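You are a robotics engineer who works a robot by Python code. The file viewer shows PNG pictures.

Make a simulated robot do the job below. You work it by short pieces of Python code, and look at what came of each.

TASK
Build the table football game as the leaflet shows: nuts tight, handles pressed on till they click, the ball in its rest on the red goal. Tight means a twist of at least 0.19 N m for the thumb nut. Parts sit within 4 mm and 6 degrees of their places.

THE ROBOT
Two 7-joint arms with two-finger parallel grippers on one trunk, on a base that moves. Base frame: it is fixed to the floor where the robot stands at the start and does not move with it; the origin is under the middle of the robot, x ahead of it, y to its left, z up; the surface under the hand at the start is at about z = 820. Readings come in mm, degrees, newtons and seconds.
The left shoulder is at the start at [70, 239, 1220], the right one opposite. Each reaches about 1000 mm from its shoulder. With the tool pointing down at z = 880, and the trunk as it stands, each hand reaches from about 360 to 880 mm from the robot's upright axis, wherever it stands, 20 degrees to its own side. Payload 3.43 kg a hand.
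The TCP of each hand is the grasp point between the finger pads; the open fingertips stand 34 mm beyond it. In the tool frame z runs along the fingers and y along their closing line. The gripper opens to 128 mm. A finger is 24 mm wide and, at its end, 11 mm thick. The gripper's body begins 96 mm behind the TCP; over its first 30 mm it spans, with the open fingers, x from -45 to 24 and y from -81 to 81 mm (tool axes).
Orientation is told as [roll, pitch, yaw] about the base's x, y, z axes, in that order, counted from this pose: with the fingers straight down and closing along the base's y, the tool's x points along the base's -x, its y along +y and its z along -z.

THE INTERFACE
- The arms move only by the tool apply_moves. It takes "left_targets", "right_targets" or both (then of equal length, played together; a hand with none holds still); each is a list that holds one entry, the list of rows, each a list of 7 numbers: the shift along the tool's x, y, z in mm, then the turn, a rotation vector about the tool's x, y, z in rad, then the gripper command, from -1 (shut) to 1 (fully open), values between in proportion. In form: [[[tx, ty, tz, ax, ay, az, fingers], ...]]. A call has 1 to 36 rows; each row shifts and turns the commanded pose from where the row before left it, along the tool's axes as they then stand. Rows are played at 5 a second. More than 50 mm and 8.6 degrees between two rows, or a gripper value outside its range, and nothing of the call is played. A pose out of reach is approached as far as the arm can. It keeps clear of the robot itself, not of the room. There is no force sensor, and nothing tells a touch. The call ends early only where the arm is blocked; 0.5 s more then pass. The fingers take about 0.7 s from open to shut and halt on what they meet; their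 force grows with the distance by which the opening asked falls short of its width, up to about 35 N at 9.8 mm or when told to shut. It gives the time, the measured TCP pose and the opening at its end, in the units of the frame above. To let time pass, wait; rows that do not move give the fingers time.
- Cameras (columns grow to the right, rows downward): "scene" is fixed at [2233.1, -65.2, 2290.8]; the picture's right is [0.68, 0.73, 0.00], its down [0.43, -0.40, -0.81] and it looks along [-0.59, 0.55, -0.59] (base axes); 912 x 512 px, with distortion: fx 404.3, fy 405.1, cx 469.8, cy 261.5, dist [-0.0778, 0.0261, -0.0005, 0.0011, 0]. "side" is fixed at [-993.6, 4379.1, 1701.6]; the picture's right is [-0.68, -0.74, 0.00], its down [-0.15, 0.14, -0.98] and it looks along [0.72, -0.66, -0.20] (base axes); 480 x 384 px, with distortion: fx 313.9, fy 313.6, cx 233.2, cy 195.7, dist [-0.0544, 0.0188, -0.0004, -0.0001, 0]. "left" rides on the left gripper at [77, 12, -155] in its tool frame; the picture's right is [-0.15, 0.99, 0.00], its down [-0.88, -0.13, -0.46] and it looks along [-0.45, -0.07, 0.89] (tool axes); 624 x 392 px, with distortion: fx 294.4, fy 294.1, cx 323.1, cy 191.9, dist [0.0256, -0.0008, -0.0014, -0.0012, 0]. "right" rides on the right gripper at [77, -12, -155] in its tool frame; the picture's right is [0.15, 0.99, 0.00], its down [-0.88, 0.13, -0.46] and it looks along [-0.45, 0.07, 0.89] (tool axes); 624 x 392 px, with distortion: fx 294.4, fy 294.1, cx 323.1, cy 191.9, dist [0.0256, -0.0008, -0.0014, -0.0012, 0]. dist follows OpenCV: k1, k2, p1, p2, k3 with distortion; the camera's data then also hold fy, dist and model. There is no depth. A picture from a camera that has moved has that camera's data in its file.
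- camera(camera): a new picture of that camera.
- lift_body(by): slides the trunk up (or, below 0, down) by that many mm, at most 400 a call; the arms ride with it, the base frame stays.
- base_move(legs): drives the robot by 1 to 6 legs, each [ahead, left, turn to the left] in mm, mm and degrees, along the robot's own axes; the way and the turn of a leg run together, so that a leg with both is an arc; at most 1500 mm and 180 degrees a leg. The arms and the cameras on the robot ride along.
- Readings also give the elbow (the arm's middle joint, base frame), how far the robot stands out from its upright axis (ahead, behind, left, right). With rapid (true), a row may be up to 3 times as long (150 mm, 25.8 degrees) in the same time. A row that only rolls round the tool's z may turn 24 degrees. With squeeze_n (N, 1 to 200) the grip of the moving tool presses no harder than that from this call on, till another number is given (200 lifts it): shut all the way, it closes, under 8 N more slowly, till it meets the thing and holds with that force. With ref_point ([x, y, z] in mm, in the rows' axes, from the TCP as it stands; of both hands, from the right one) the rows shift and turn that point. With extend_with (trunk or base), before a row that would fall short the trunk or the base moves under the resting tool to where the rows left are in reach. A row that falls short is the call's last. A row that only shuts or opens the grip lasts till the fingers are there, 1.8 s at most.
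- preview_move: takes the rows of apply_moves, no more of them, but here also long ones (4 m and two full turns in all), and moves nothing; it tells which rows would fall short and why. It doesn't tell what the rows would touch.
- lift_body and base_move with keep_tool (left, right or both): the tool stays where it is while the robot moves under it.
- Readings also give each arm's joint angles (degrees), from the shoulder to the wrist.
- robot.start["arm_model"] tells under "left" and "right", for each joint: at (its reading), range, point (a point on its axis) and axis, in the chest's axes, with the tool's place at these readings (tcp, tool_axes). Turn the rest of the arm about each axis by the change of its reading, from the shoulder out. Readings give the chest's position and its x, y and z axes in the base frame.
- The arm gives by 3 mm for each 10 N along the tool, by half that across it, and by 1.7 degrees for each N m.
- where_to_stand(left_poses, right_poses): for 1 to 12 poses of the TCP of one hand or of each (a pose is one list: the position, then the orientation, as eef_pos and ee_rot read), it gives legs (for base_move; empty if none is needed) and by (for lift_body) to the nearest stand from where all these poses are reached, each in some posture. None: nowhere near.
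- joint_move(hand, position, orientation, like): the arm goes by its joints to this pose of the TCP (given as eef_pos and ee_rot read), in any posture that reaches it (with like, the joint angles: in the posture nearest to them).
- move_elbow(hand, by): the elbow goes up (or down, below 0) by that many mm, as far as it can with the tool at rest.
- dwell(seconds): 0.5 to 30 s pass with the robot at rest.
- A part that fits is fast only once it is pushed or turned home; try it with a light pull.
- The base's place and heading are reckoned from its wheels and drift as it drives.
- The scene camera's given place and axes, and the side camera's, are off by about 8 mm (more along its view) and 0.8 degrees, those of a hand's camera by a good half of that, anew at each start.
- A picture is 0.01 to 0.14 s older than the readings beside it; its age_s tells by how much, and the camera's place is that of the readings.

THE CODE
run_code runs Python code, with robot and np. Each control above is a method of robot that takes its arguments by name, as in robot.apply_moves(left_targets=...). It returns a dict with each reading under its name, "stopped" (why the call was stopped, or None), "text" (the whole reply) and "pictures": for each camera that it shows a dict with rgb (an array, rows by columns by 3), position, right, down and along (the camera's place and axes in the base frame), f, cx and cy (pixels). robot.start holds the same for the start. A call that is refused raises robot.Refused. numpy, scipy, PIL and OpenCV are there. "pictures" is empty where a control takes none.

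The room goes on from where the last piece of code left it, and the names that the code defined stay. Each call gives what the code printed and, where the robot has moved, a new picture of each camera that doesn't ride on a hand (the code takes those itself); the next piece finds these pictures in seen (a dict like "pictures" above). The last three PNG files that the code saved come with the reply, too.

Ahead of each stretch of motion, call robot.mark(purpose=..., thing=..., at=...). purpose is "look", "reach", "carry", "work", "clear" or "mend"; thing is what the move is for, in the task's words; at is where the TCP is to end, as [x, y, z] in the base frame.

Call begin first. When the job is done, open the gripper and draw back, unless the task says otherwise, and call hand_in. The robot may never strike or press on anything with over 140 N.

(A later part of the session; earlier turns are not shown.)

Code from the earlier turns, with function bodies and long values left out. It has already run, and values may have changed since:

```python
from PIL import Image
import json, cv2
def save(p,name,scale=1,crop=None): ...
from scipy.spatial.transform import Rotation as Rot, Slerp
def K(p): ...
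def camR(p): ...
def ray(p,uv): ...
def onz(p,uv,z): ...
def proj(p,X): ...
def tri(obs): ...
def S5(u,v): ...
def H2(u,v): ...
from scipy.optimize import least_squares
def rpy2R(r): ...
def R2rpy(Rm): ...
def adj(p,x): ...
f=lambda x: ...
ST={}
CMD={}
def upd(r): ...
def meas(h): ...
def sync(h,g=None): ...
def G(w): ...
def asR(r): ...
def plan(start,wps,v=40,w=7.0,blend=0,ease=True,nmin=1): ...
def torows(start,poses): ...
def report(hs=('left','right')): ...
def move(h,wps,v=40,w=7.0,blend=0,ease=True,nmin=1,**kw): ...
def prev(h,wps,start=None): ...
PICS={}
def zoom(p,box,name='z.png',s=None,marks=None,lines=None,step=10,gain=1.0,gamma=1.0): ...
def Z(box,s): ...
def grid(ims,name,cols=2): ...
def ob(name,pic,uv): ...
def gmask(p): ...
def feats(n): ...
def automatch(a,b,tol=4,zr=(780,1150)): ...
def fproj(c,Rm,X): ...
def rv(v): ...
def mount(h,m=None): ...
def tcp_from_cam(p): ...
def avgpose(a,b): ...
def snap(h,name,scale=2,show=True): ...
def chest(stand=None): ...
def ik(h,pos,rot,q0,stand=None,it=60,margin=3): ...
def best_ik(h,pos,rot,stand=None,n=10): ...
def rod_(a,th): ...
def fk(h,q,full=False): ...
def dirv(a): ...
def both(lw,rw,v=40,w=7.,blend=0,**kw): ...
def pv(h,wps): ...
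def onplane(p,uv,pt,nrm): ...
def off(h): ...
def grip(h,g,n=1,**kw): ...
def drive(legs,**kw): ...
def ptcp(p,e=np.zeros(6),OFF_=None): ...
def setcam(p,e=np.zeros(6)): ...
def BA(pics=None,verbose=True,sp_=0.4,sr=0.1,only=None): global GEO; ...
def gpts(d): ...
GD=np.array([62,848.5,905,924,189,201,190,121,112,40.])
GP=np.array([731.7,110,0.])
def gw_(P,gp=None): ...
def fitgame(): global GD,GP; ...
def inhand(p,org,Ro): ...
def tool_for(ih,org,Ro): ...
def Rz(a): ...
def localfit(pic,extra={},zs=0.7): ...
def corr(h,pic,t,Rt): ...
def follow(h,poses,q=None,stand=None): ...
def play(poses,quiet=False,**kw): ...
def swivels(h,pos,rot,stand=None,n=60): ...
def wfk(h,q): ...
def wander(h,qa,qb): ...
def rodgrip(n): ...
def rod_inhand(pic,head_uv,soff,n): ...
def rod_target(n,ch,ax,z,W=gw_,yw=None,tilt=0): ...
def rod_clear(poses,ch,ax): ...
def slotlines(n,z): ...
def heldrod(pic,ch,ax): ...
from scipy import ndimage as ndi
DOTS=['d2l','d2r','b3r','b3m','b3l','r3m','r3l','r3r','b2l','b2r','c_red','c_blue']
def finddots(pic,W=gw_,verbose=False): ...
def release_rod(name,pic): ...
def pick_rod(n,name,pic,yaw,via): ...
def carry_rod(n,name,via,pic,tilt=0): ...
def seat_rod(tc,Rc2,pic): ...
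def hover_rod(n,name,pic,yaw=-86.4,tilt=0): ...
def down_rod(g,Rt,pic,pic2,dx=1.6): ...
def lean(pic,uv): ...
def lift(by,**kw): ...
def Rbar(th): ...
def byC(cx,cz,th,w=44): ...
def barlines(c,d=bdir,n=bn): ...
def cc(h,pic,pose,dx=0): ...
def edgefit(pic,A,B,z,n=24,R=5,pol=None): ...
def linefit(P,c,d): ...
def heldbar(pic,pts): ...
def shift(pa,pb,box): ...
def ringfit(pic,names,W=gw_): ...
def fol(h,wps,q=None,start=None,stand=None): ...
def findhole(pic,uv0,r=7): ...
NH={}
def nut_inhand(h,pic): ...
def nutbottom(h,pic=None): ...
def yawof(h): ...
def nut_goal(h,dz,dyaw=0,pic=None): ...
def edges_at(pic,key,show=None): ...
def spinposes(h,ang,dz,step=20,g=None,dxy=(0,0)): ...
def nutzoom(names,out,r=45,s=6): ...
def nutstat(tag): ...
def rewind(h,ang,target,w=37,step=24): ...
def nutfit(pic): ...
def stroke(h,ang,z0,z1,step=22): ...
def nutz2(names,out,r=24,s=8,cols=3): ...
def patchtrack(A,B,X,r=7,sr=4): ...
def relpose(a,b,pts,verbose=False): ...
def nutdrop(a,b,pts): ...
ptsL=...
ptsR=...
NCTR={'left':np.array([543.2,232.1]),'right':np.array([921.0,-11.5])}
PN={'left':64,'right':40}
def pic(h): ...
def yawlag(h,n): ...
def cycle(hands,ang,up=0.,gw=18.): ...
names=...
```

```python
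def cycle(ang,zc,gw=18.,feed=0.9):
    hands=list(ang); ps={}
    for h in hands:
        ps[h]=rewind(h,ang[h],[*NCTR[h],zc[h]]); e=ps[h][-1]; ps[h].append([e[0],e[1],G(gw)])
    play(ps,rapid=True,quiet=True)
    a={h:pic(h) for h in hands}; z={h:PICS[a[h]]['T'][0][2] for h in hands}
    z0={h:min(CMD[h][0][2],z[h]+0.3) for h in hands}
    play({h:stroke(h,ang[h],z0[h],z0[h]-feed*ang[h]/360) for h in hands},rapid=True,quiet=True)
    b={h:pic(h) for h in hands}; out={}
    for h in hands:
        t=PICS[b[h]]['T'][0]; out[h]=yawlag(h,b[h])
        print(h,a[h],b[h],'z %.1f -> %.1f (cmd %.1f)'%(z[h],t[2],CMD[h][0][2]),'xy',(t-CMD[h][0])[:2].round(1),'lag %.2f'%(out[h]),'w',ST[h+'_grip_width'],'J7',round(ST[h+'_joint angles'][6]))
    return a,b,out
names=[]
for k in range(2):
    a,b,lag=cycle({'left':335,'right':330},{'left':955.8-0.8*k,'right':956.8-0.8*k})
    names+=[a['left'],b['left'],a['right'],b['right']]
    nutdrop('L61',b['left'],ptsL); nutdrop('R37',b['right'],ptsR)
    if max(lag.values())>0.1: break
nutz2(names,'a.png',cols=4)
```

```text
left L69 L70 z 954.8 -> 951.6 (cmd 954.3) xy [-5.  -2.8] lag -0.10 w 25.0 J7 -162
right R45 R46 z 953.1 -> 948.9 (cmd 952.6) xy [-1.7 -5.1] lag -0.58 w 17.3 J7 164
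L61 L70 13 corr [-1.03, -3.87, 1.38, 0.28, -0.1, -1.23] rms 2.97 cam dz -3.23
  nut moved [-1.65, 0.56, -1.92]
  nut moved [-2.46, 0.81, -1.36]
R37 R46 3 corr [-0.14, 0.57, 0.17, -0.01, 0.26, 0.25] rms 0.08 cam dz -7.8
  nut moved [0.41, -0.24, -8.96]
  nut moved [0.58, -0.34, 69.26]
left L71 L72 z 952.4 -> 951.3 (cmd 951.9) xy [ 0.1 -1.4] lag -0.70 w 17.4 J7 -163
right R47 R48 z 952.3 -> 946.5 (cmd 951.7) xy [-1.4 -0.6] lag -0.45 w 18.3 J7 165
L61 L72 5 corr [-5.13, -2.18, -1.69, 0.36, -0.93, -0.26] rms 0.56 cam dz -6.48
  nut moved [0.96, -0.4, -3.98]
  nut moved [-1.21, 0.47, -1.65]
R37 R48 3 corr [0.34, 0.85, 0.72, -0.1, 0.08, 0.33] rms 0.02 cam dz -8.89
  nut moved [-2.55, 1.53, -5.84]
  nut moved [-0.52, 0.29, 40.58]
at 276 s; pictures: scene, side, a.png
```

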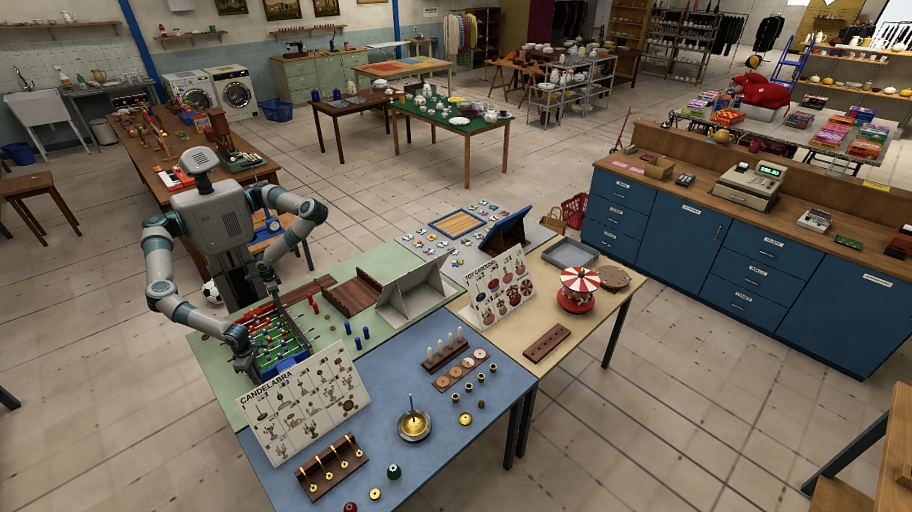

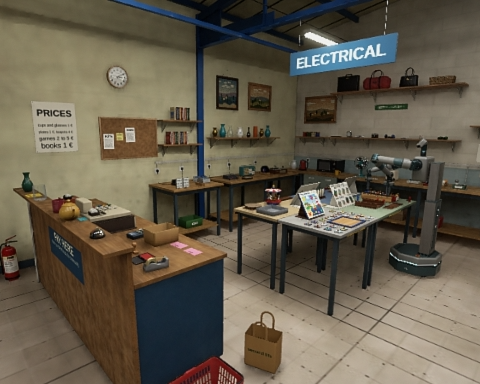

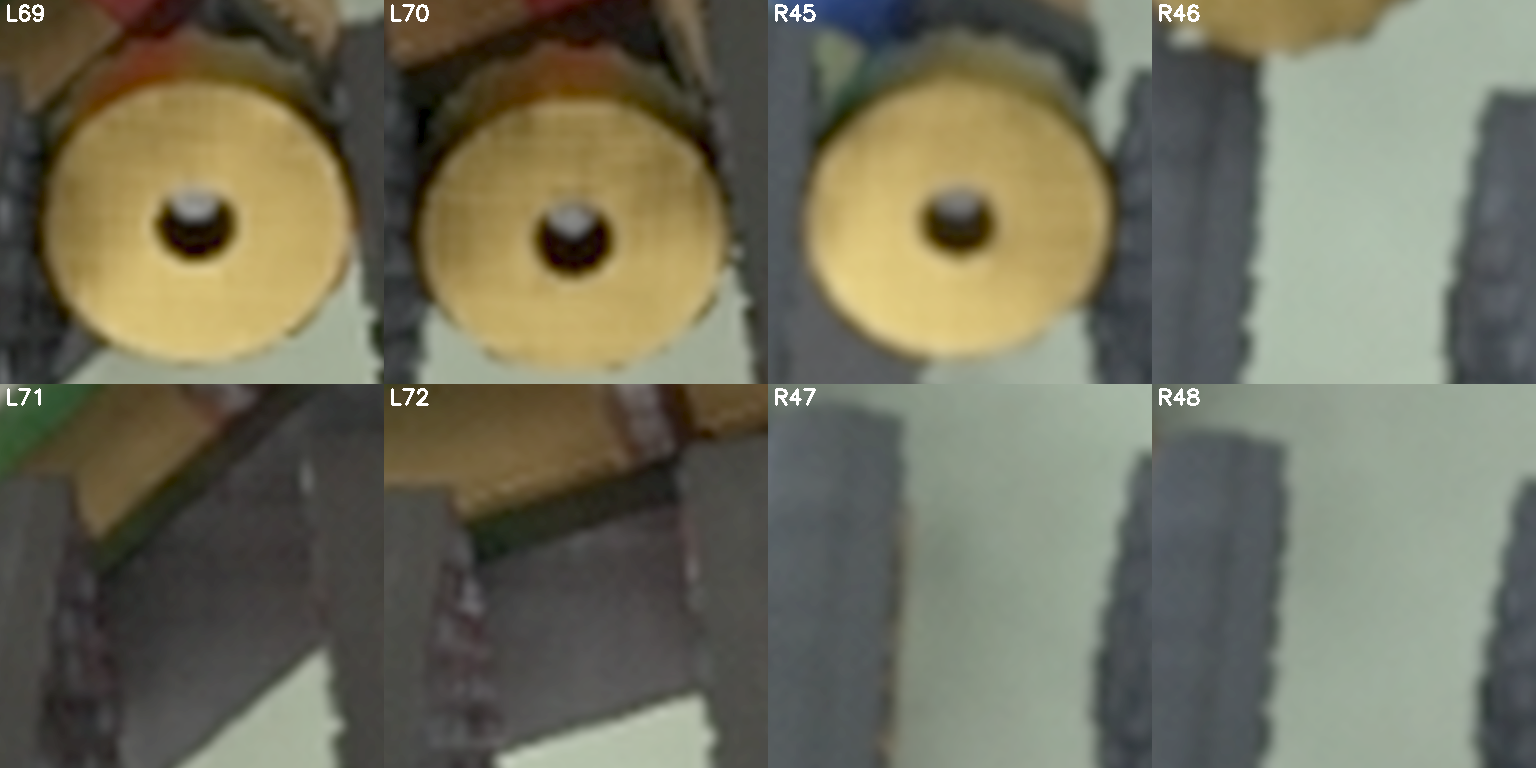

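```python
report()
grid([PICS[n]['rgb'] for n in ['L69','L70','L71','L72']],'a.png',2)
grid([PICS[n]['rgb'] for n in ['R45','R46','R47','R48']],'b.png',2)
save(PICS['L72'],'c.png',2)
```

```text
left pos [544.3 231.3 950.8] rot [ 0.   0.1 79.4] w 17.4 | meas-cmd [ 1.1 -0.8 -1.1] [-0.1  0.  -0.7] J [ 100.   14. -132.  129.   71.  -54. -163.]
right pos [920.7 -13.1 946.8] rot [   0.    -0.1 -130.2] w 18.3 | meas-cmd [-0.3 -1.6 -4.9] [-0.1  0.2 -0.4] J [  82.   16. -103.   51.   94.  -73.  165.]
t 276.4 stopped None chest [151.0, 159.9, 1345.1]
Traceback (most recent call last):
  File "code111", line 2, in <module>
    grid([PICS[n]['rgb'] for n in ['L69','L70','L71','L72']],'a.png',2)
    ~~~~^^^^^^^^^^^^^^^^^^^^^^^^^^^^^^^^^^^^^^^^^^^^^^^^^^^^^^^^^^^^^^^
  File "code9", line 3, in grid
    W=max(i.width for i in ims);H=max(i.height for i in ims); rows=-(-len(ims)//cols)
  File "code9", line 3, in <genexpr>
    W=max(i.width for i in ims);H=max(i.height for i in ims); rows=-(-len(ims)//cols)
          ^^^^^^^
AttributeError: 'numpy.ndarray' object has no attribute 'width'
at 276 s; pictures: none, as the robot has not moved
```

```python
def sheet(names,out,cols=2,s=1.25):
    ims=[cv2.resize(PICS[n]['rgb'],None,fx=s,fy=s,interpolation=cv2.INTER_CUBIC) for n in names]
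    for im,n in zip(ims,names): cv2.putText(im,n,(5,im.shape[0]-10),0,0.8,(255,255,255),2)
    while len(ims)%cols: ims.append(ims[0]*0)
    Image.fromarray(np.vstack([np.hstack(ims[i:i+cols]) for i in range(0,len(ims),cols)])).save(out)
sheet(['L69','L70','L71','L72'],'a.png'); sheet(['R45','R46','R47','R48'],'b.png')
s=seen['scene']['rgb'][230:420,170:400]; Image.fromarray(cv2.resize(s,None,fx=5,fy=5,interpolation=cv2.INTER_CUBIC)).save('c.png')
```

```text
at 276 s; pictures: a.png, b.png, c.png
```

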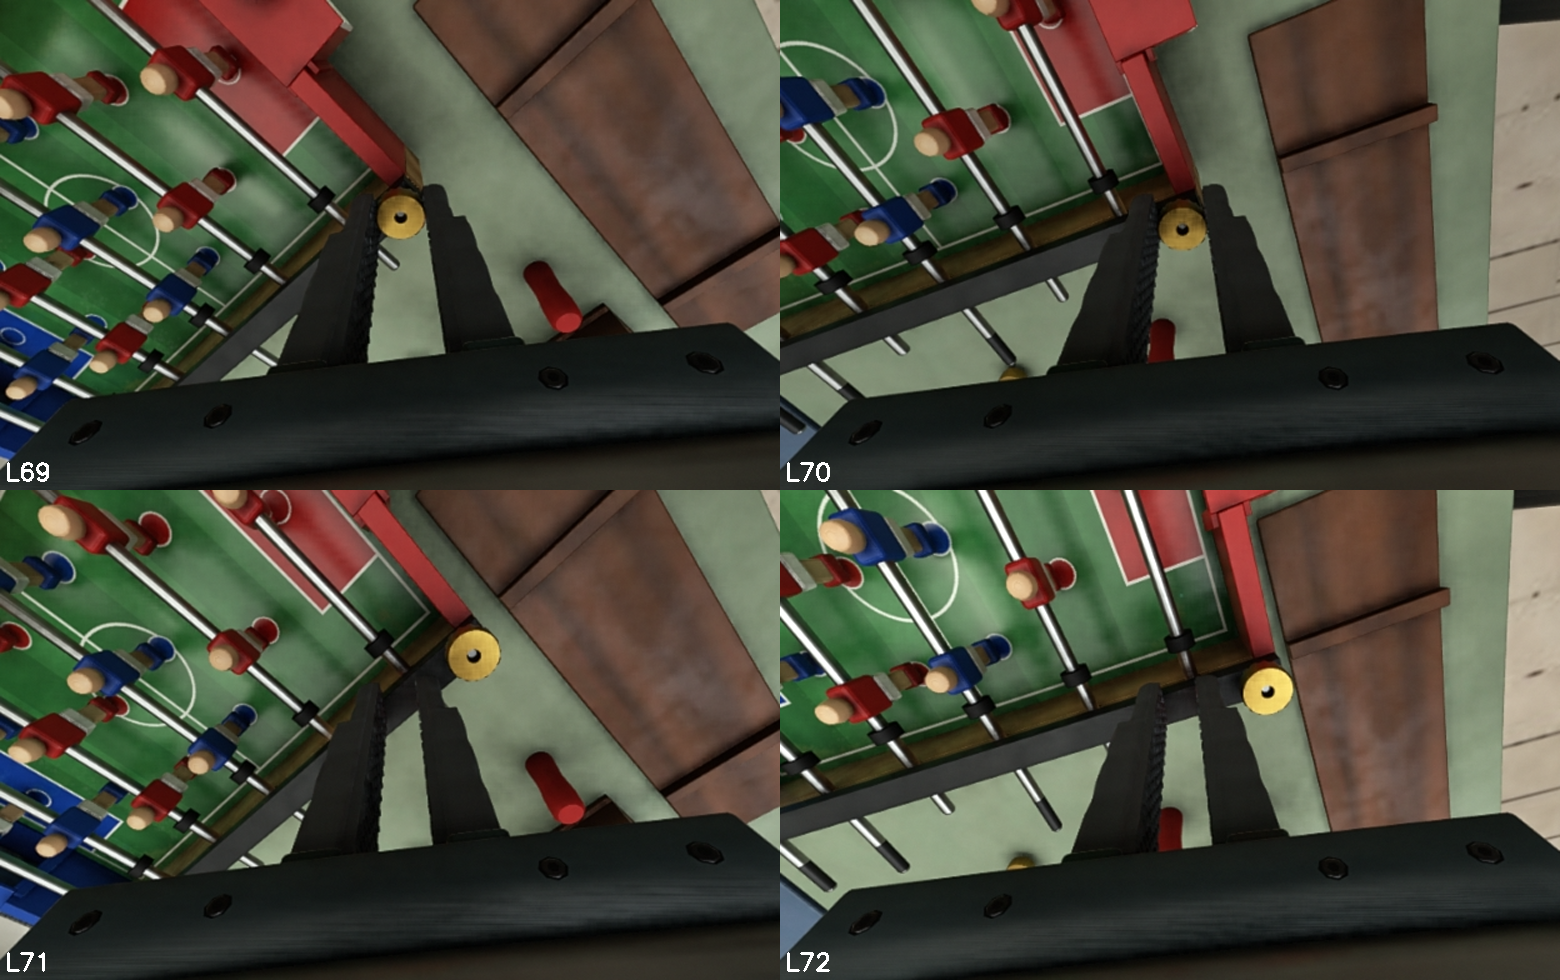

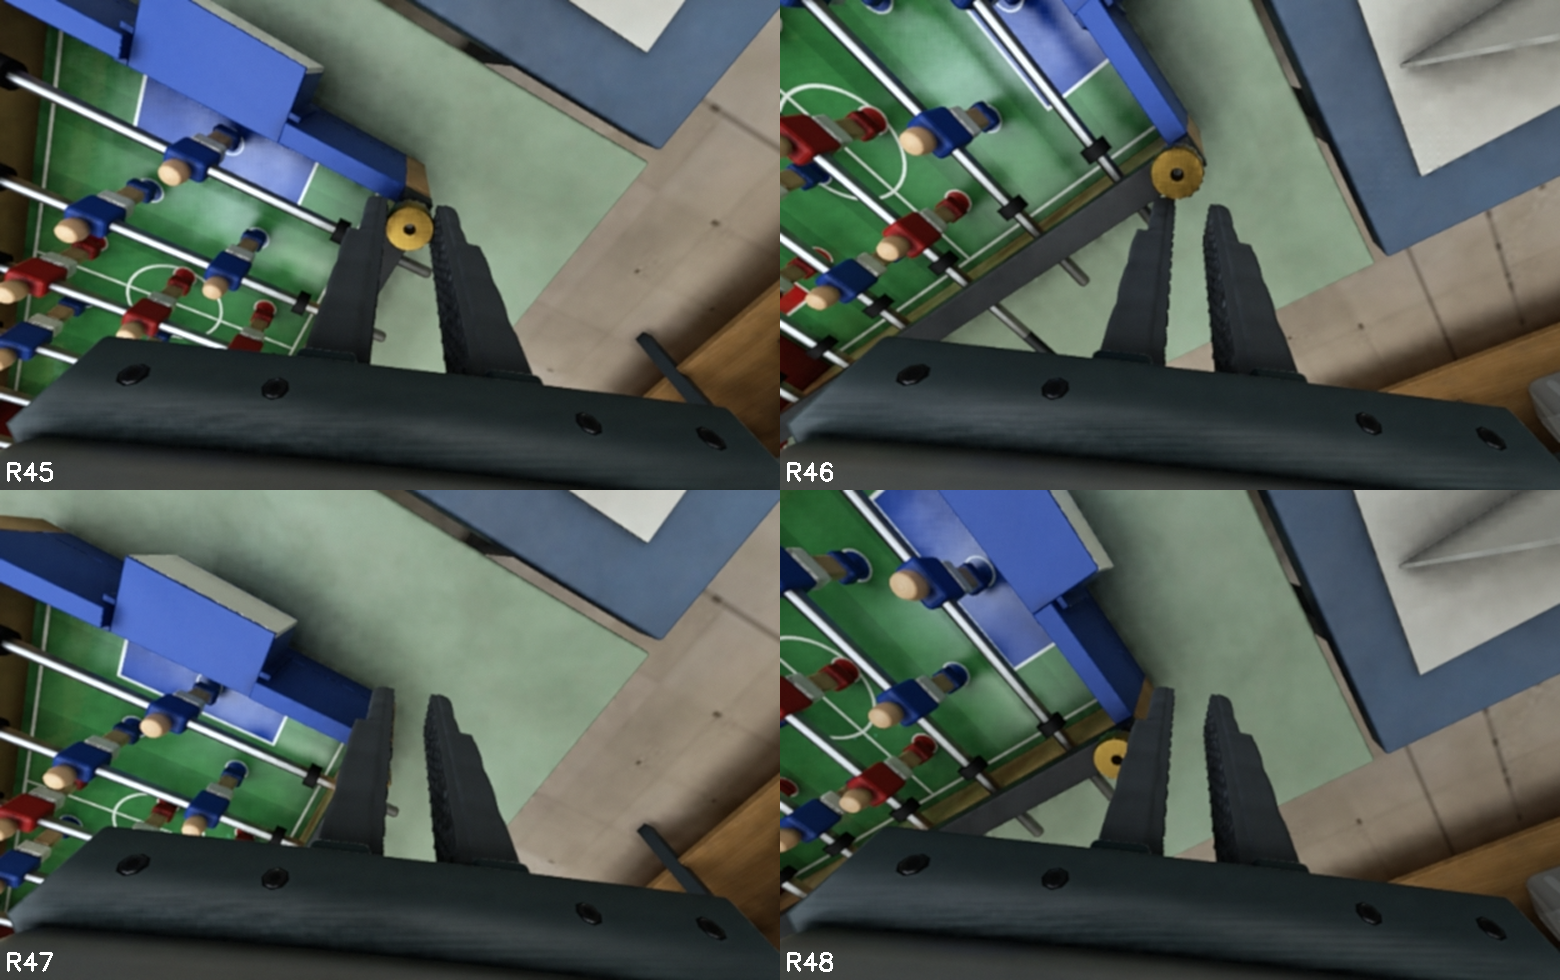

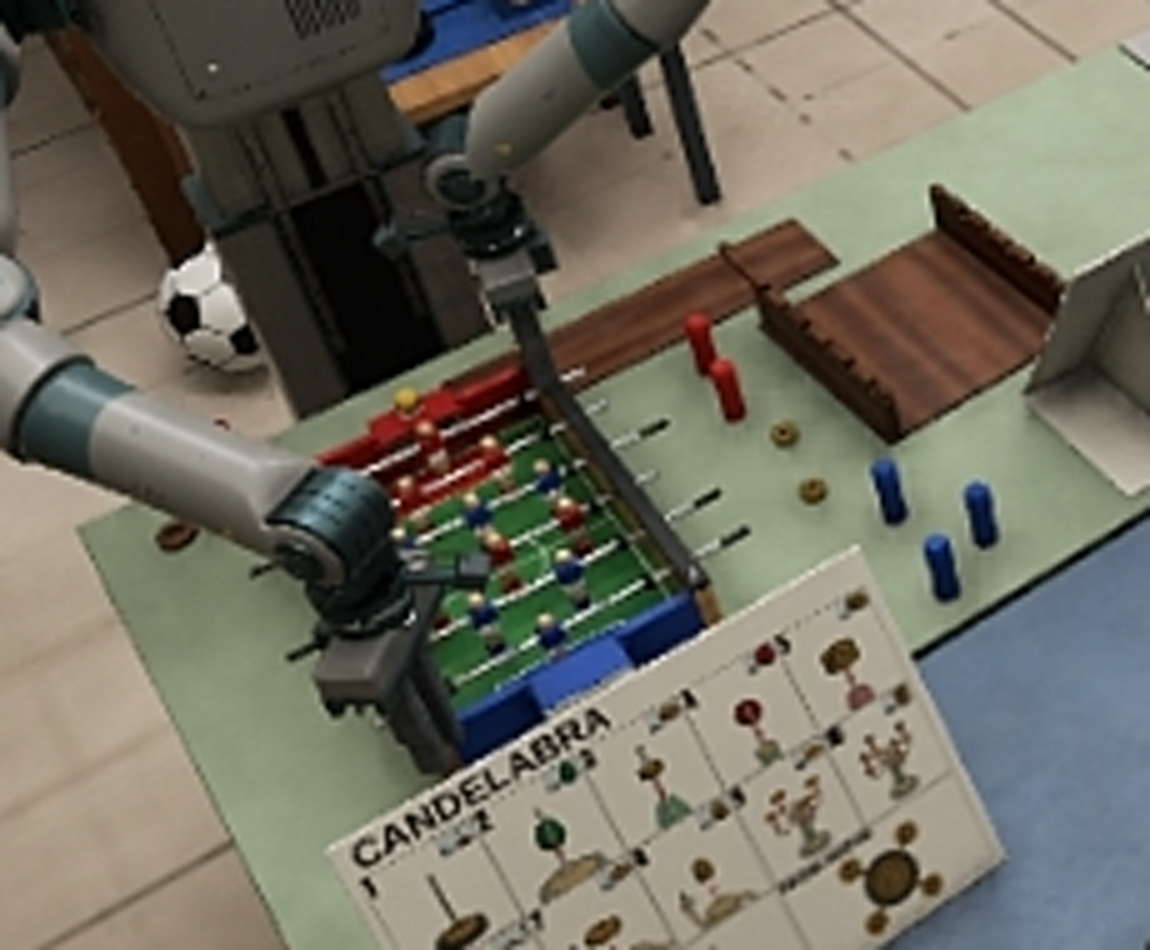

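```python
GP0=GP.copy()
uL=findhole('L72',np.array([(1267-780)/1.25,(691-490)/1.25]),6); XL=onz(PICS['L72'],uL,930); 
uL1=findhole('L71',np.array([474/1.25,(656-490)/1.25]),6); XL1=onz(PICS['L71'],uL1,930)
XR=onz(PICS['R48'],np.array([(1116-780)/1.25,(760-490)/1.25]),930)
print(XL,XL1,XR, np.linalg.norm(XL-XR), np.hypot(380,242))
d=XR-XL; yaw=np.degrees(np.arctan2(d[1],d[0])-np.arctan2(-242,380)); c=(XL+XR)/2; print(c,yaw)
GP=np.array([c[0],c[1],yaw])
print(DOTS)
for n in ('L72','R48'):
    ringfit(n,DOTS,W=lambda m:gw_(m))
def overlay(n,out,gp=None,s=2):
    p=PICS[n]; im=cv2.resize(p['rgb'],None,fx=s,fy=s,interpolation=cv2.INTER_CUBIC); M=gpts(GD)
    P=lambda X:(np.array(proj(p,X))+.5)*s-.5
    for k,m in M.items():
        X=gw_(m,gp)
        if (X-p['position'])@p['along']>30:
            u=P(X)
            if abs(u).max()<3000: cv2.drawMarker(im,(int(round(u[0])),int(round(u[1]))),(255,0,255),cv2.MARKER_CROSS,9,1)
    Image.fromarray(im).save(out)
overlay('L72','a.png'); overlay('R48','b.png')
```

```text
[499.4 237.2 930. ] [501.1 237.3 930. ] [874.8 -10.5 930. ] 449.7736276312475 450.515260562836
[687.1 113.3 930. ] -0.9341540185830332
['d2l', 'd2r', 'b3r', 'b3m', 'b3l', 'r3m', 'r3l', 'r3r', 'b2l', 'b2r', 'c_red', 'c_blue']
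d2l [-2.  -1.6] 0.81
b3m [-2.  -1.2] 0.64
b3l [-1.6 -1. ] 0.64
r3m [-1.8 -0.6] 0.71
r3l [-1.4 -0.6] 0.39
b2l [-3.  0.] 0.36
b3r [-0.2 -2.4] 0.08
r3m [ 1.  -0.2] 0.36
r3r [ 0.4 -0.4] 0.46
b2l [0.8 0. ] 0.68
b2r [ 0.4 -0.6] 0.58
c_blue [ 0.4 -0.8] 0.56
at 276 s; pictures: a.png, b.png
```

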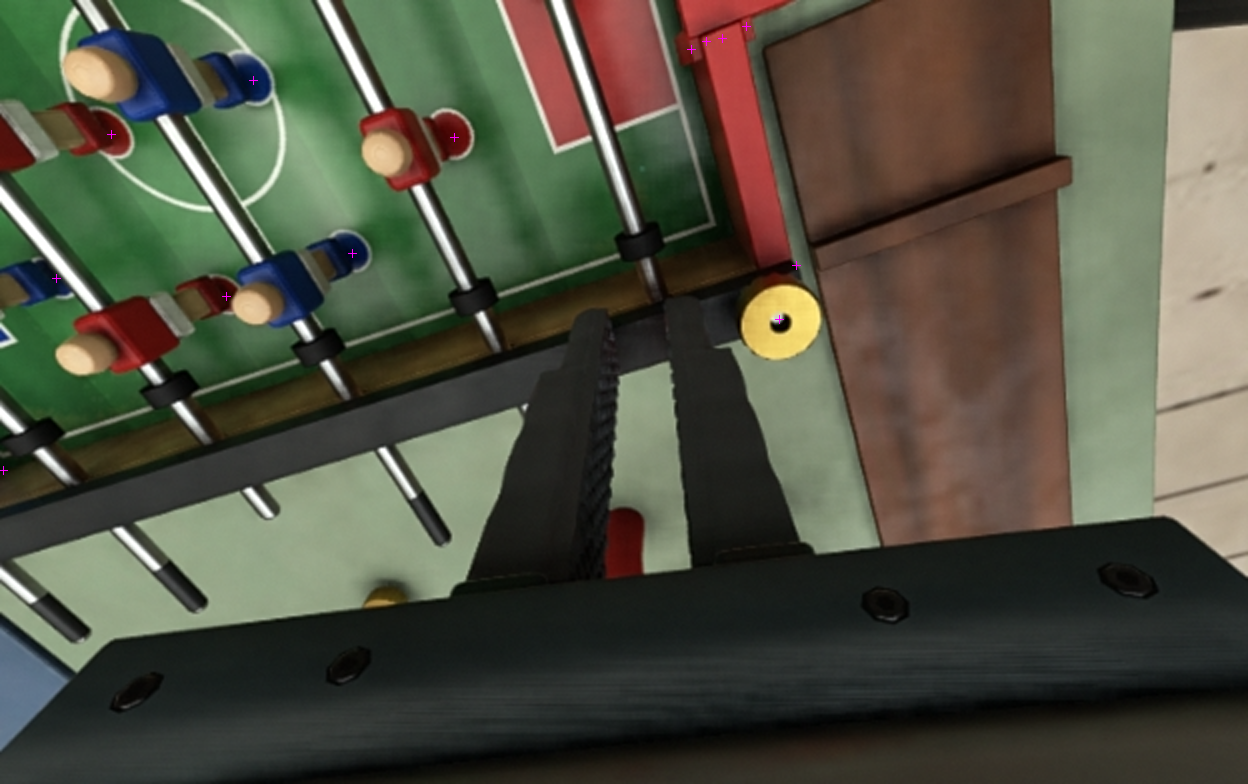

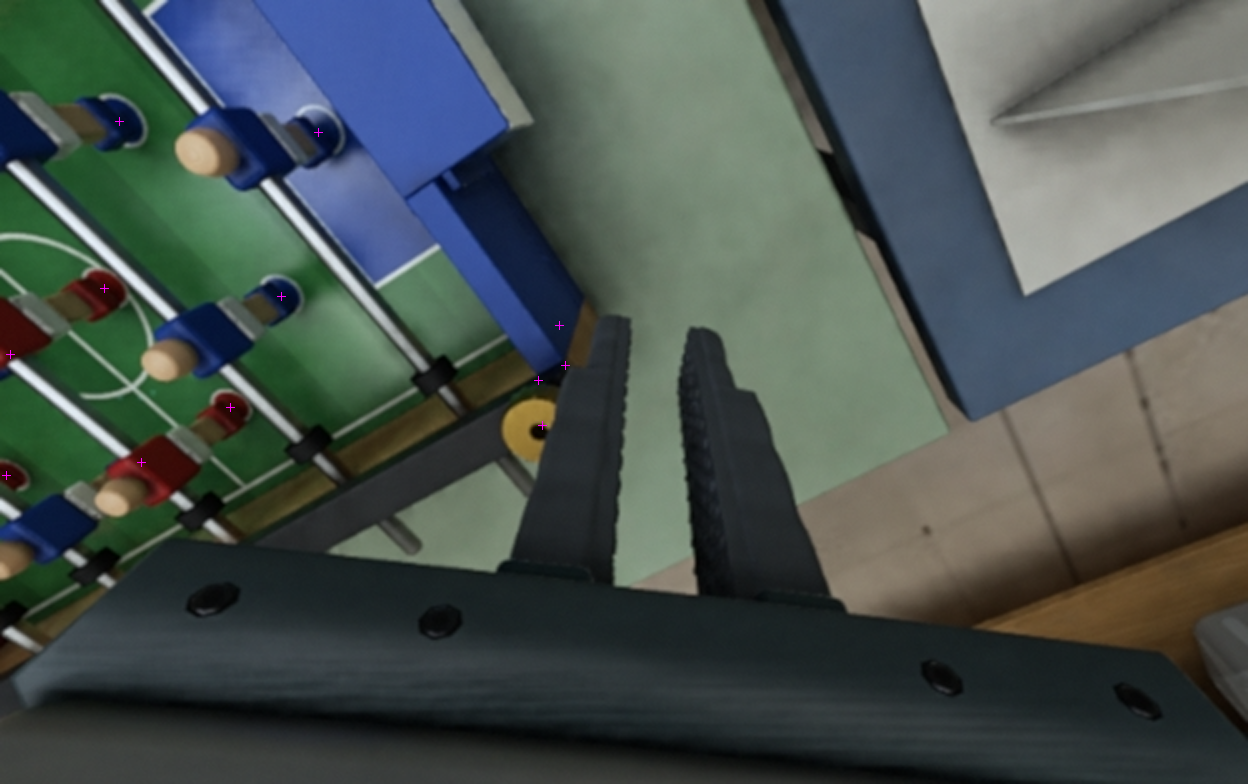

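```python
def resync(h):
    p,Rm=meas(h); a=np.degrees(Rot.from_matrix(Rm@CMD[h][1].T).as_rotvec()[2]); CMD[h]=[p,Rz(a)@CMD[h][1],CMD[h][2]]
for h in('left','right'): resync(h)
robot.mark(purpose='mend',thing='thumb nuts on the shoved game',at=[500,237,954])
pL,RL,_=CMD['left']; pR,RR,_=CMD['right']
both([(pL+[0,0,24],Rz(10)@RL,G(30)),([500.3,237.3,976],Rz(100)@RL,G(44))],
     [(pR+[2,0,28],Rz(10)@RR,G(30)),([875.0,-10.6,976],Rz(130)@RR,G(44))],v=20,w=8.4,blend=8)
a=pic('left'); b=pic('right'); sheet([a,b],'a.png'); print(a,b)
for n,X in((a,[500.3,237.3,930]),(b,[875,-10.6,930])):
    p=PICS[n]; u=findhole(n,proj(p,X),7); print(n,u,onz(p,u,930),p['T'][0])
```

```text
left pos [499.5 236.6 974.7] rot [ -0.1  -0.3 179.8] w 44.0 | meas-cmd [-0.8 -0.7 -1.3] [0.1 0.3 0.4] J [  90.   21. -118.  137.   68.  -71.  -60.]
right pos [874.9  -9.6 977.3] rot [ 0.3  0.3 -0.4] w 43.5 | meas-cmd [-0.1  1.   1.3] [ 0.2  0.2 -0.2] J [  84.   23. -102.   68.   90.  -75.   46.]
t 280.6 stopped None chest [152.4, 161.0, 1350.5]
L73 R49
L73 [321.6 164.5] [497.7 235.  930. ] [500.9 235.3 975. ]
R49 [325.7 173.6] [879.   -9.9 930. ] [874.9  -9.8 977.3]
at 281 s; pictures: scene, side, a.png
```

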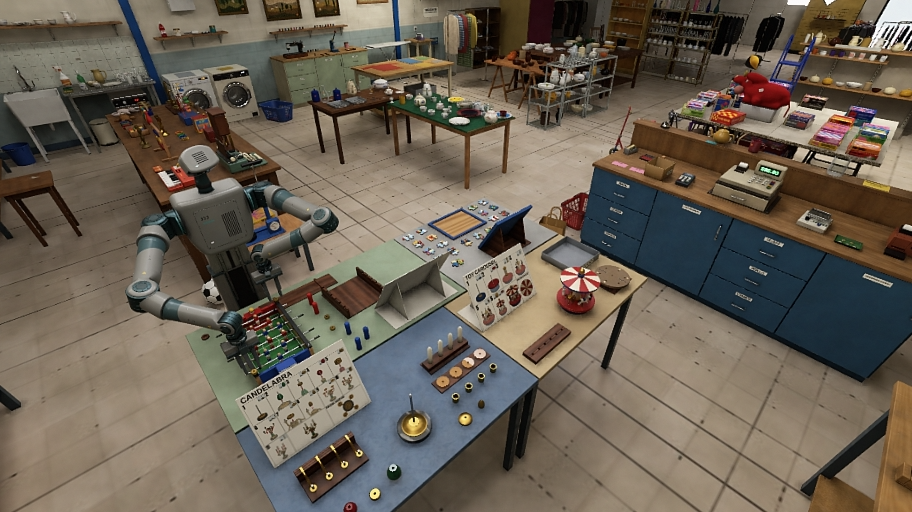

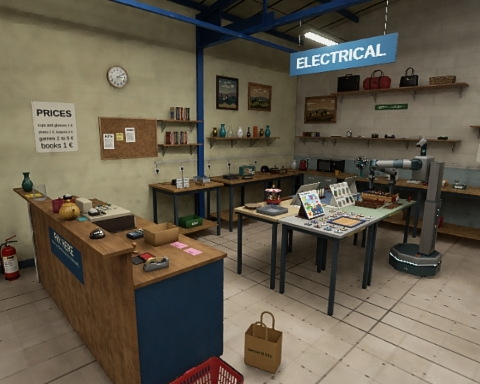

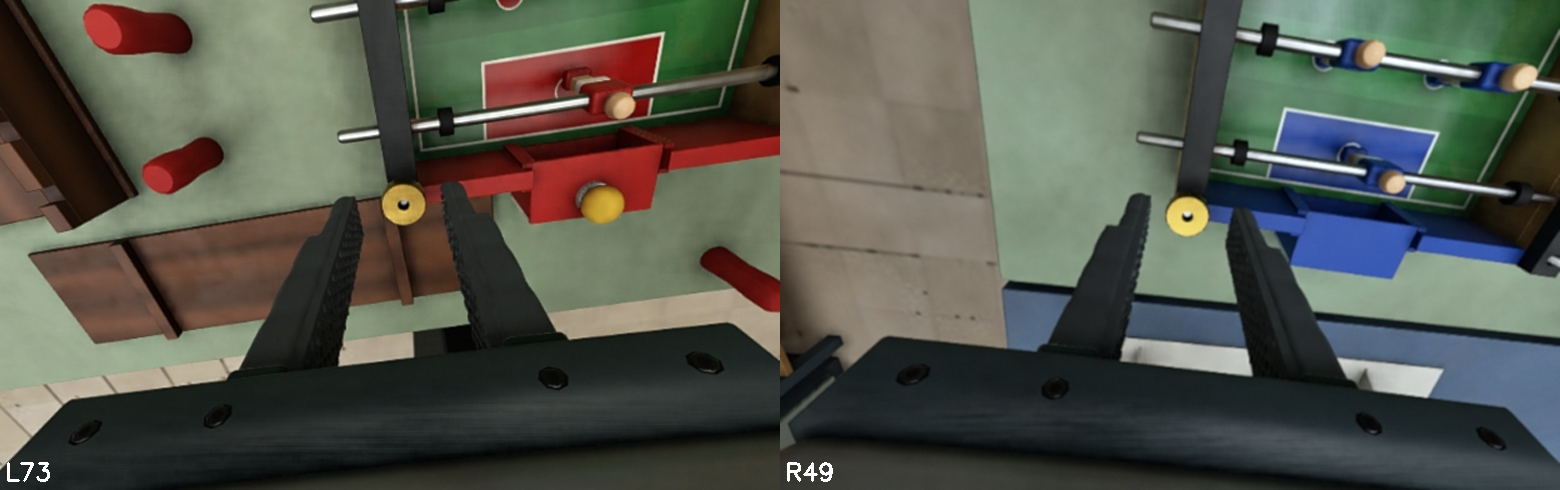

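```python
def nutctr(n,X0,rad=12.0,arc=(0,360)):
    p=PICS[n]; im=p['rgb'].astype(float); yel=ndi.gaussian_filter(np.minimum(im[...,0],im[...,1]*1.25)-im[...,2]*0.8,0.5)
    th=np.radians(np.arange(arc[0],arc[1],4.)); C=np.c_[np.cos(th),np.sin(th),0*th]; X0=np.array(X0,float)
    a=proj(p,X0+C*(rad-0.9)); b=proj(p,X0+C*(rad+0.9)); f=lambda g:ndi.map_coordinates(yel,[g[:,1],g[:,0]],order=1,mode='nearest')
    sc=lambda d:np.clip(f(a+d)-f(b+d),0,45).mean()
    d=np.array(max([(i,j) for i in np.arange(-8,8.1,.5) for j in np.arange(-8,8.1,.5)],key=sc))
    ds=np.array([d+(i,j) for i in np.arange(-1,1.01,.1) for j in np.arange(-1,1.01,.1)]); s=np.array([sc(x) for x in ds]); w=np.clip(s-s.max()*.95,0,None)
    return proj(p,X0)+(ds*w[:,None]).sum(0)/w.sum()
o={}
for n,X in(('L72',[500,237,930]),('L73',[500,237,930]),('R48',[875,-10.6,930]),('R49',[877,-10,930])):
    o[n]=nutctr(n,X); print(n,o[n].round(2).tolist(),onz(PICS[n],o[n],930))
print(tri([(PICS[n],o[n]) for n in('L72','L73')])); print(tri([(PICS[n],o[n]) for n in('R48','R49')]))
ims=[zoom(PICS[n],(int(o[n][0])-35,int(o[n][1])-35,int(o[n][0])+35,int(o[n][1])+35),None,8) for n in o] if False else None
def crops(items,out,r=30,s=7,cols=4,gamma=0.7):
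    ims=[]
    for n,u in items:
        Mx=np.array([[s,0,r*s-s*u[0]],[0,s,r*s-s*u[1]]],float); im=cv2.warpAffine(PICS[n]['rgb'],Mx,(2*r*s,2*r*s),flags=cv2.INTER_LANCZOS4)
        im=(255*(im/255.)**gamma).astype(np.uint8); cv2.putText(im,n,(5,20),0,0.7,(255,255,255),2); cv2.drawMarker(im,(r*s,r*s),(255,0,255),cv2.MARKER_CROSS,9,1); ims.append(im)
    cols=min(cols,len(ims))
    while len(ims)%cols: ims.append(ims[0]*0)
    Image.fromarray(np.vstack([np.hstack(ims[i:i+cols]) for i in range(0,len(ims),cols)])).save(out)
crops(list(o.items()),'a.png',cols=2)
```

```text
L72 [389.17, 161.07] [500.  236.4 930. ]
L73 [322.07, 163.53] [498.4 234.5 930. ]
R48 [267.33, 214.98] [874.4  -9.4 930. ]
R49 [324.67, 173.13] [878.7 -10.6 930. ]
(array([500.4, 234.2, 934.9]), [np.float64(0.07118449846270482), np.float64(0.0711844984626501)])
(array([876.6,  -9.5, 933.2]), [np.float64(1.50923625596174), np.float64(1.509236255961553)])
at 281 s; pictures: a.png
```

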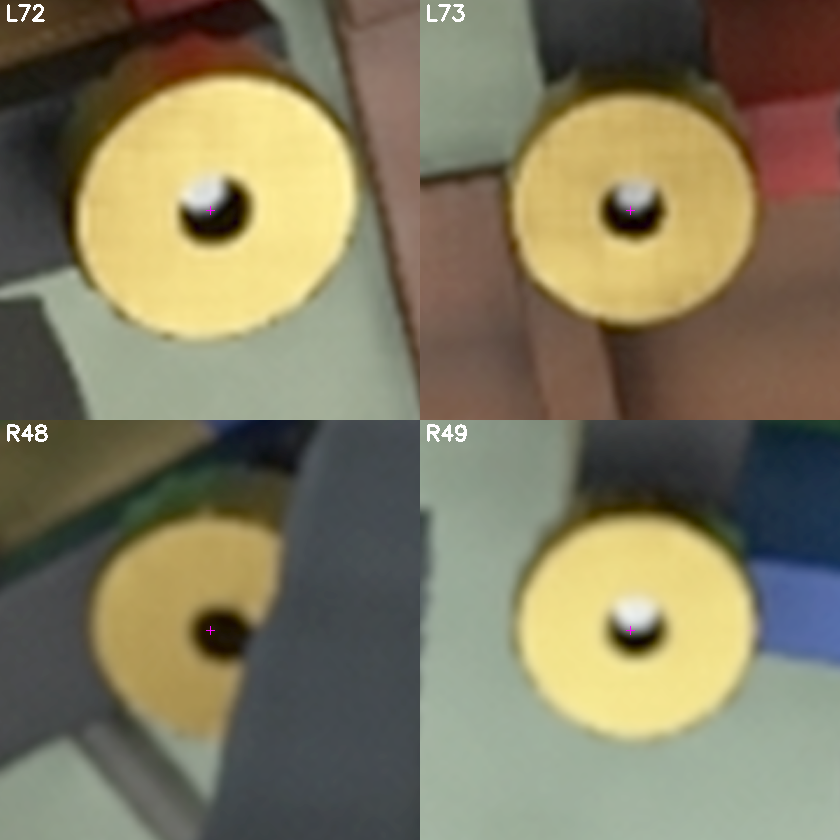

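```python
tg={'left':onz(PICS['L73'],o['L73'],932),'right':onz(PICS['R49'],o['R49'],932)}
w={}
for h,n in(('left','L73'),('right','R49')):
    t=PICS[n]['T'][0]; d=np.r_[tg[h][:2],955.3]-t; w[h]=[(CMD[h][0]+d,None,G(40))]; print(h,d)
both(w['left'],w['right'],v=10)
a=pic('left'); b=pic('right')
it=[]
for n in(a,b):
    t0,Rt0=PICS[n]['T']; u=nutctr(n,[t0[0],t0[1],932]); it.append((n,u)); X=onz(PICS[n],u,932); print(n,X,t0,'in tool',Rt0.T@(X-t0))
crops(it,'a.png',r=45,s=6)
```

```text
left [ -1.7  -0.9 -19.7]
right [  3.  -1. -22.]
left pos [498.8 235.8 953.5] rot [ -0.1   0.  179.8] w 39.9 | meas-cmd [ 0.2 -0.6 -2.8] [ 0.1 -0.   0.4] J [  88.   20. -120.  136.   66.  -71.  -60.]
right pos [879.4 -10.7 954.8] rot [ 0.1  0.4 -0.4] w 40.4 | meas-cmd [1.4 0.9 0.8] [ 0.   0.3 -0.2] J [  84.   22. -104.   66.   92.  -73.   44.]
t 282.4 stopped None chest [151.4, 160.3, 1345.3]
L74 [500.6 234.1 932. ] [500.1 235.2 954. ] in tool [ 0.5  1.  22. ]
R50 [877.8 -11.1 932. ] [878.7 -10.5 954.8] in tool [ 0.7 -0.7 22.8]
at 282 s; pictures: scene, side, a.png
```

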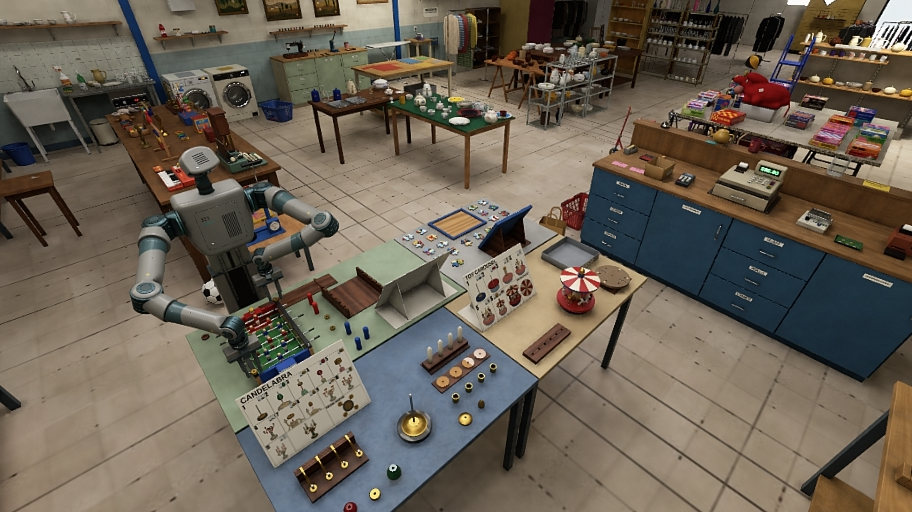

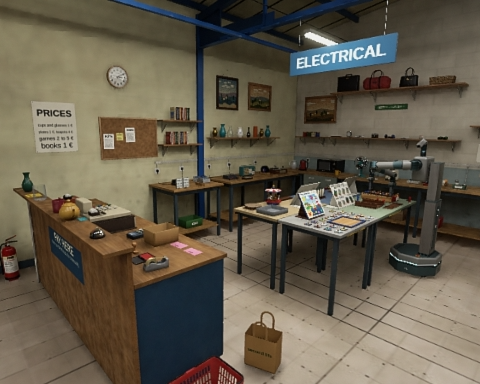

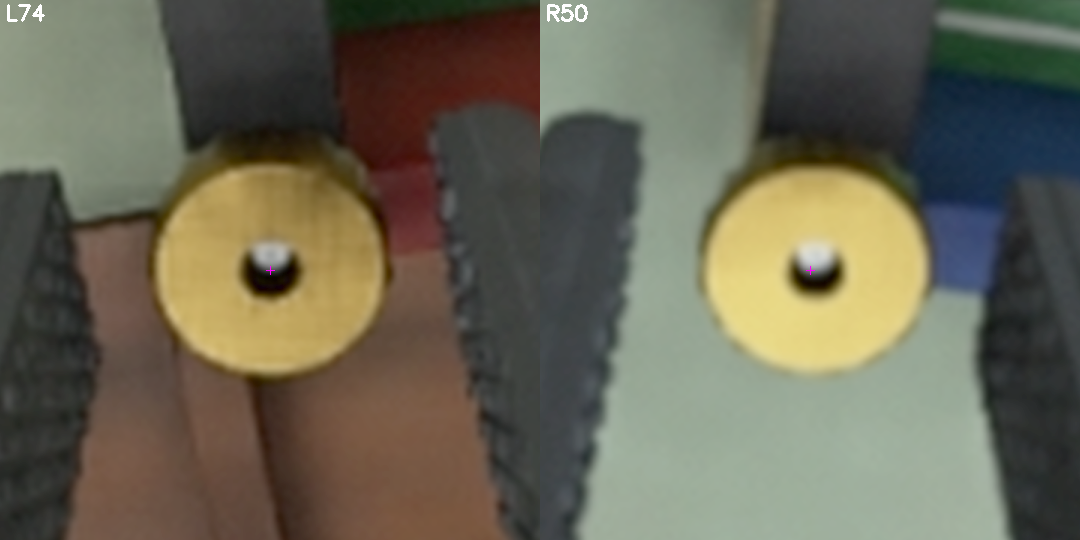

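```python
play({h:[[CMD[h][0],CMD[h][1],G(17)]] for h in('left','right')})
robot.mark(purpose='mend',thing='game box back to its place',at=[542,233,954])
d=np.array([43.,-2,0])
both([(CMD['left'][0]+d,None,None)],[(CMD['right'][0]+d,None,None)],v=7)
a=pic('left'); b=pic('right'); sheet([a,b],'b.png')
it=[]
for n in(a,b):
    t0,Rt0=PICS[n]['T']; u=nutctr(n,[t0[0],t0[1],932]); it.append((n,u)); X=onz(PICS[n],u,932); print(n,X,t0,'in tool',Rt0.T@(X-t0))
crops(it,'a.png',r=30,s=9,gamma=0.5)
```

```text
left pos [498.7 234.7 954.4] rot [ -0.1   0.  179.8] w 24.5 | meas-cmd [ 0.1 -1.7 -1.9] [ 0.1 -0.   0.4] J [  88.   20. -120.  136.   66.  -71.  -60.]
right pos [879.  -10.6 954.7] rot [ 0.   0.2 -0.6] w 24.6 | meas-cmd [1.  1.  0.7] [-0.1  0.1 -0.4] J [  84.   22. -104.   66.   91.  -73.   45.]
t 283.0 stopped None chest [151.5, 160.2, 1345.3]
left pos [538.2 236.3 953.1] rot [  0.   -0.5 179.7] w 24.5 | meas-cmd [-3.4  1.9 -3.2] [0.  0.5 0.3] J [  90.   22. -119.  130.   70.  -68.  -68.]
right pos [918.6 -12.  954.3] rot [ 0.1  1.  -0.4] w 24.6 | meas-cmd [-2.4  1.6  0.3] [ 0.   0.9 -0.2] J [  82.   16. -101.   50.   93.  -75.   34.]
t 285.0 stopped None chest [149.8, 162.0, 1345.7]
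L75 [538.3 235.3 932. ] [539.1 235.  952.7] in tool [-0.6 -0.3 20.7]
R51 [914.2 -11.5 932. ] [918.1 -11.6 954.4] in tool [ 3.5  0.  22.4]
at 285 s; pictures: scene, side, b.png, a.png
```

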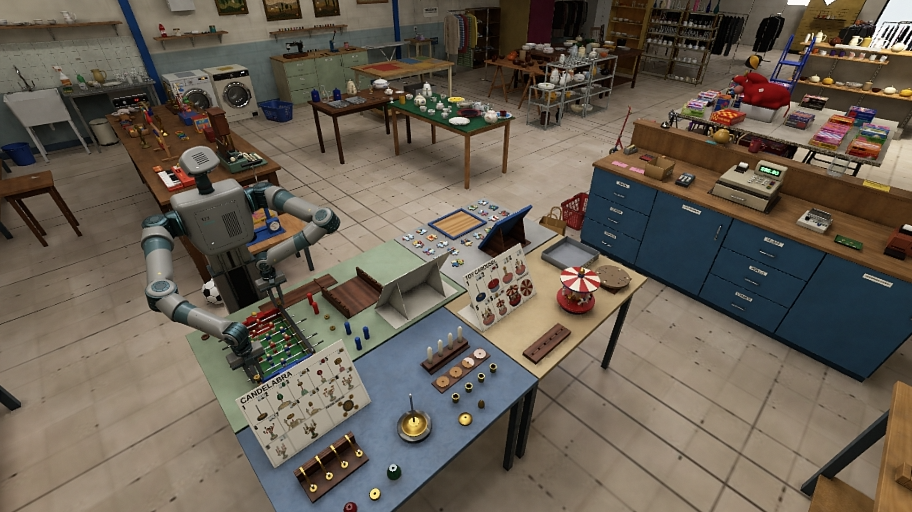

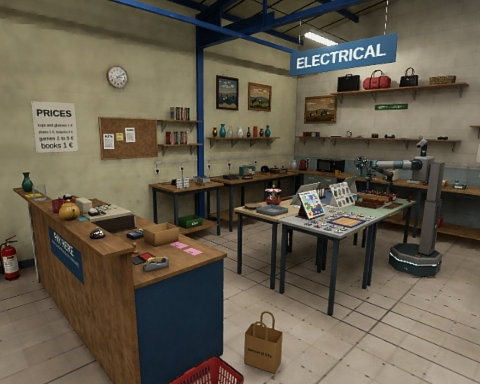

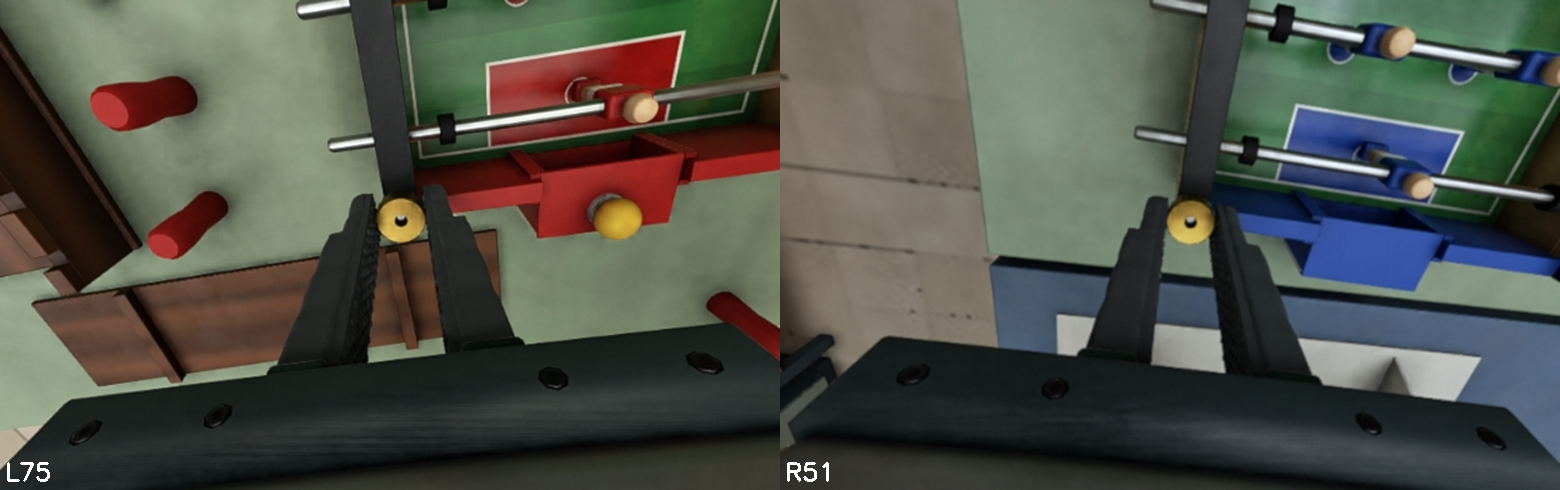

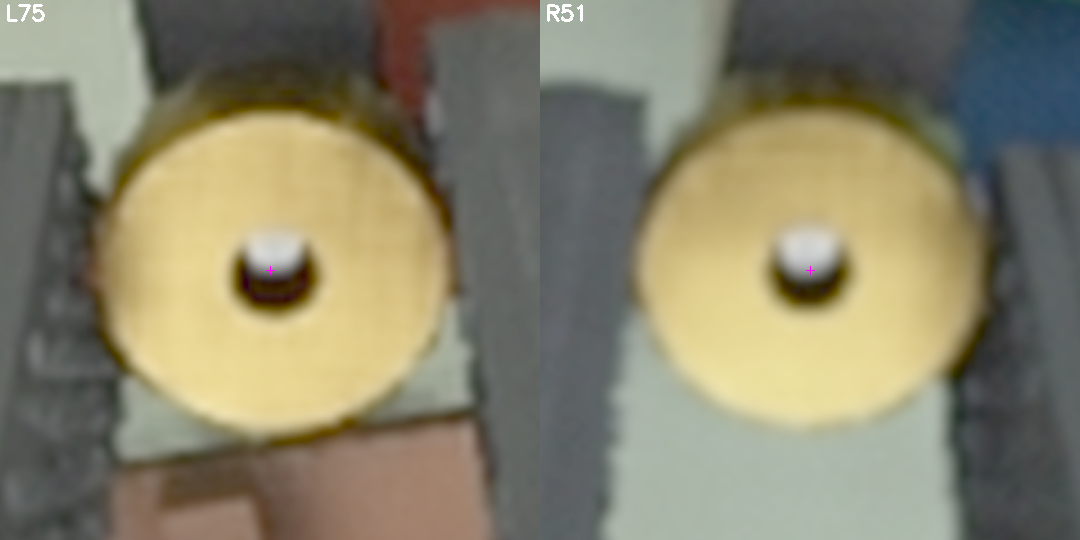

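```python
robot.mark(purpose='work',thing='thumb nuts',at=[539,235,953])
NH['left']=np.array([-0.4,-0.2,21.]); NH['right']=np.array([3.0,0,22.])
play({'left':[[CMD['left'][0]+[-3,0.8,0],CMD['left'][1],-1.0]],'right':[[CMD['right'][0]+[-3.2,0.6,0],CMD['right'][1],-1.0]]})
a0=pic('left'); b0=pic('right')
play({h:spinposes(h,28,0.0,step=7) for h in('left','right')})
a=pic('left'); b=pic('right')
it=[]
for h,n in(('left',a0),('left',a),('right',b0),('right',b)):
    t0,Rt0=PICS[n]['T']; u=nutctr(n,t0+Rt0@NH[h]); it.append((n,u)); X=onz(PICS[n],u,932); print(n,X,t0,'in tool',Rt0.T@(X-t0),'yaw',round(R2rpy(Rt0)[2],2))
crops(it,'a.png',r=28,s=9,gamma=0.5,cols=2); sheet([a0,a,b0,b],'b.png')
```

```text
left pos [538.  236.3 953.1] rot [  0.    0.1 179.6] w 24.5 | meas-cmd [-0.6  1.1 -3.2] [-0.  -0.1  0.2] J [  89.   22. -119.  130.   69.  -69.  -67.]
right pos [918.4 -12.  954.3] rot [ 0.1  0.6 -0.3] w 24.3 | meas-cmd [0.6 1.  0.3] [ 0.   0.5 -0.1] J [  82.   17. -101.   52.   93.  -75.   36.]
t 286.3 stopped None chest [151.9, 161.4, 1344.9]
left pos [538.4 236.5 953. ] rot [  0.4   0.3 152.1] w 24.8 | meas-cmd [-0.   1.5 -3.3] [-0.5 -0.1  0.7] J [  92.   20. -124.  130.   69.  -64.  -93.]
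right pos [917.9 -13.9 955.5] rot [  0.3   0.1 -28. ] w 24.6 | meas-cmd [0.4 0.5 1.5] [ 0.2 -0.1  0.2] J [  82.   18. -100.   53.   92.  -74.   64.]
t 287.6 stopped None chest [154.2, 159.9, 1350.5]
L76 [537.1 233.6 932. ] [538.5 233.8 952.9] in tool [-1.4  0.2 20.8] yaw 179.68
L77 [538.4 235.8 932. ] [538.7 234.9 953.2] in tool [-0.8 -0.8 21.2] yaw 152.18
R52 [914.5 -11.2 932. ] [918.1 -11.7 954.6] in tool [ 3.5  0.5 22.7] yaw -0.43
R53 [913.8 -12.  932. ] [917.5 -13.7 956.1] in tool [ 4.  -0.4 24.1] yaw -28.13
at 288 s; pictures: scene, side, a.png, b.png
```

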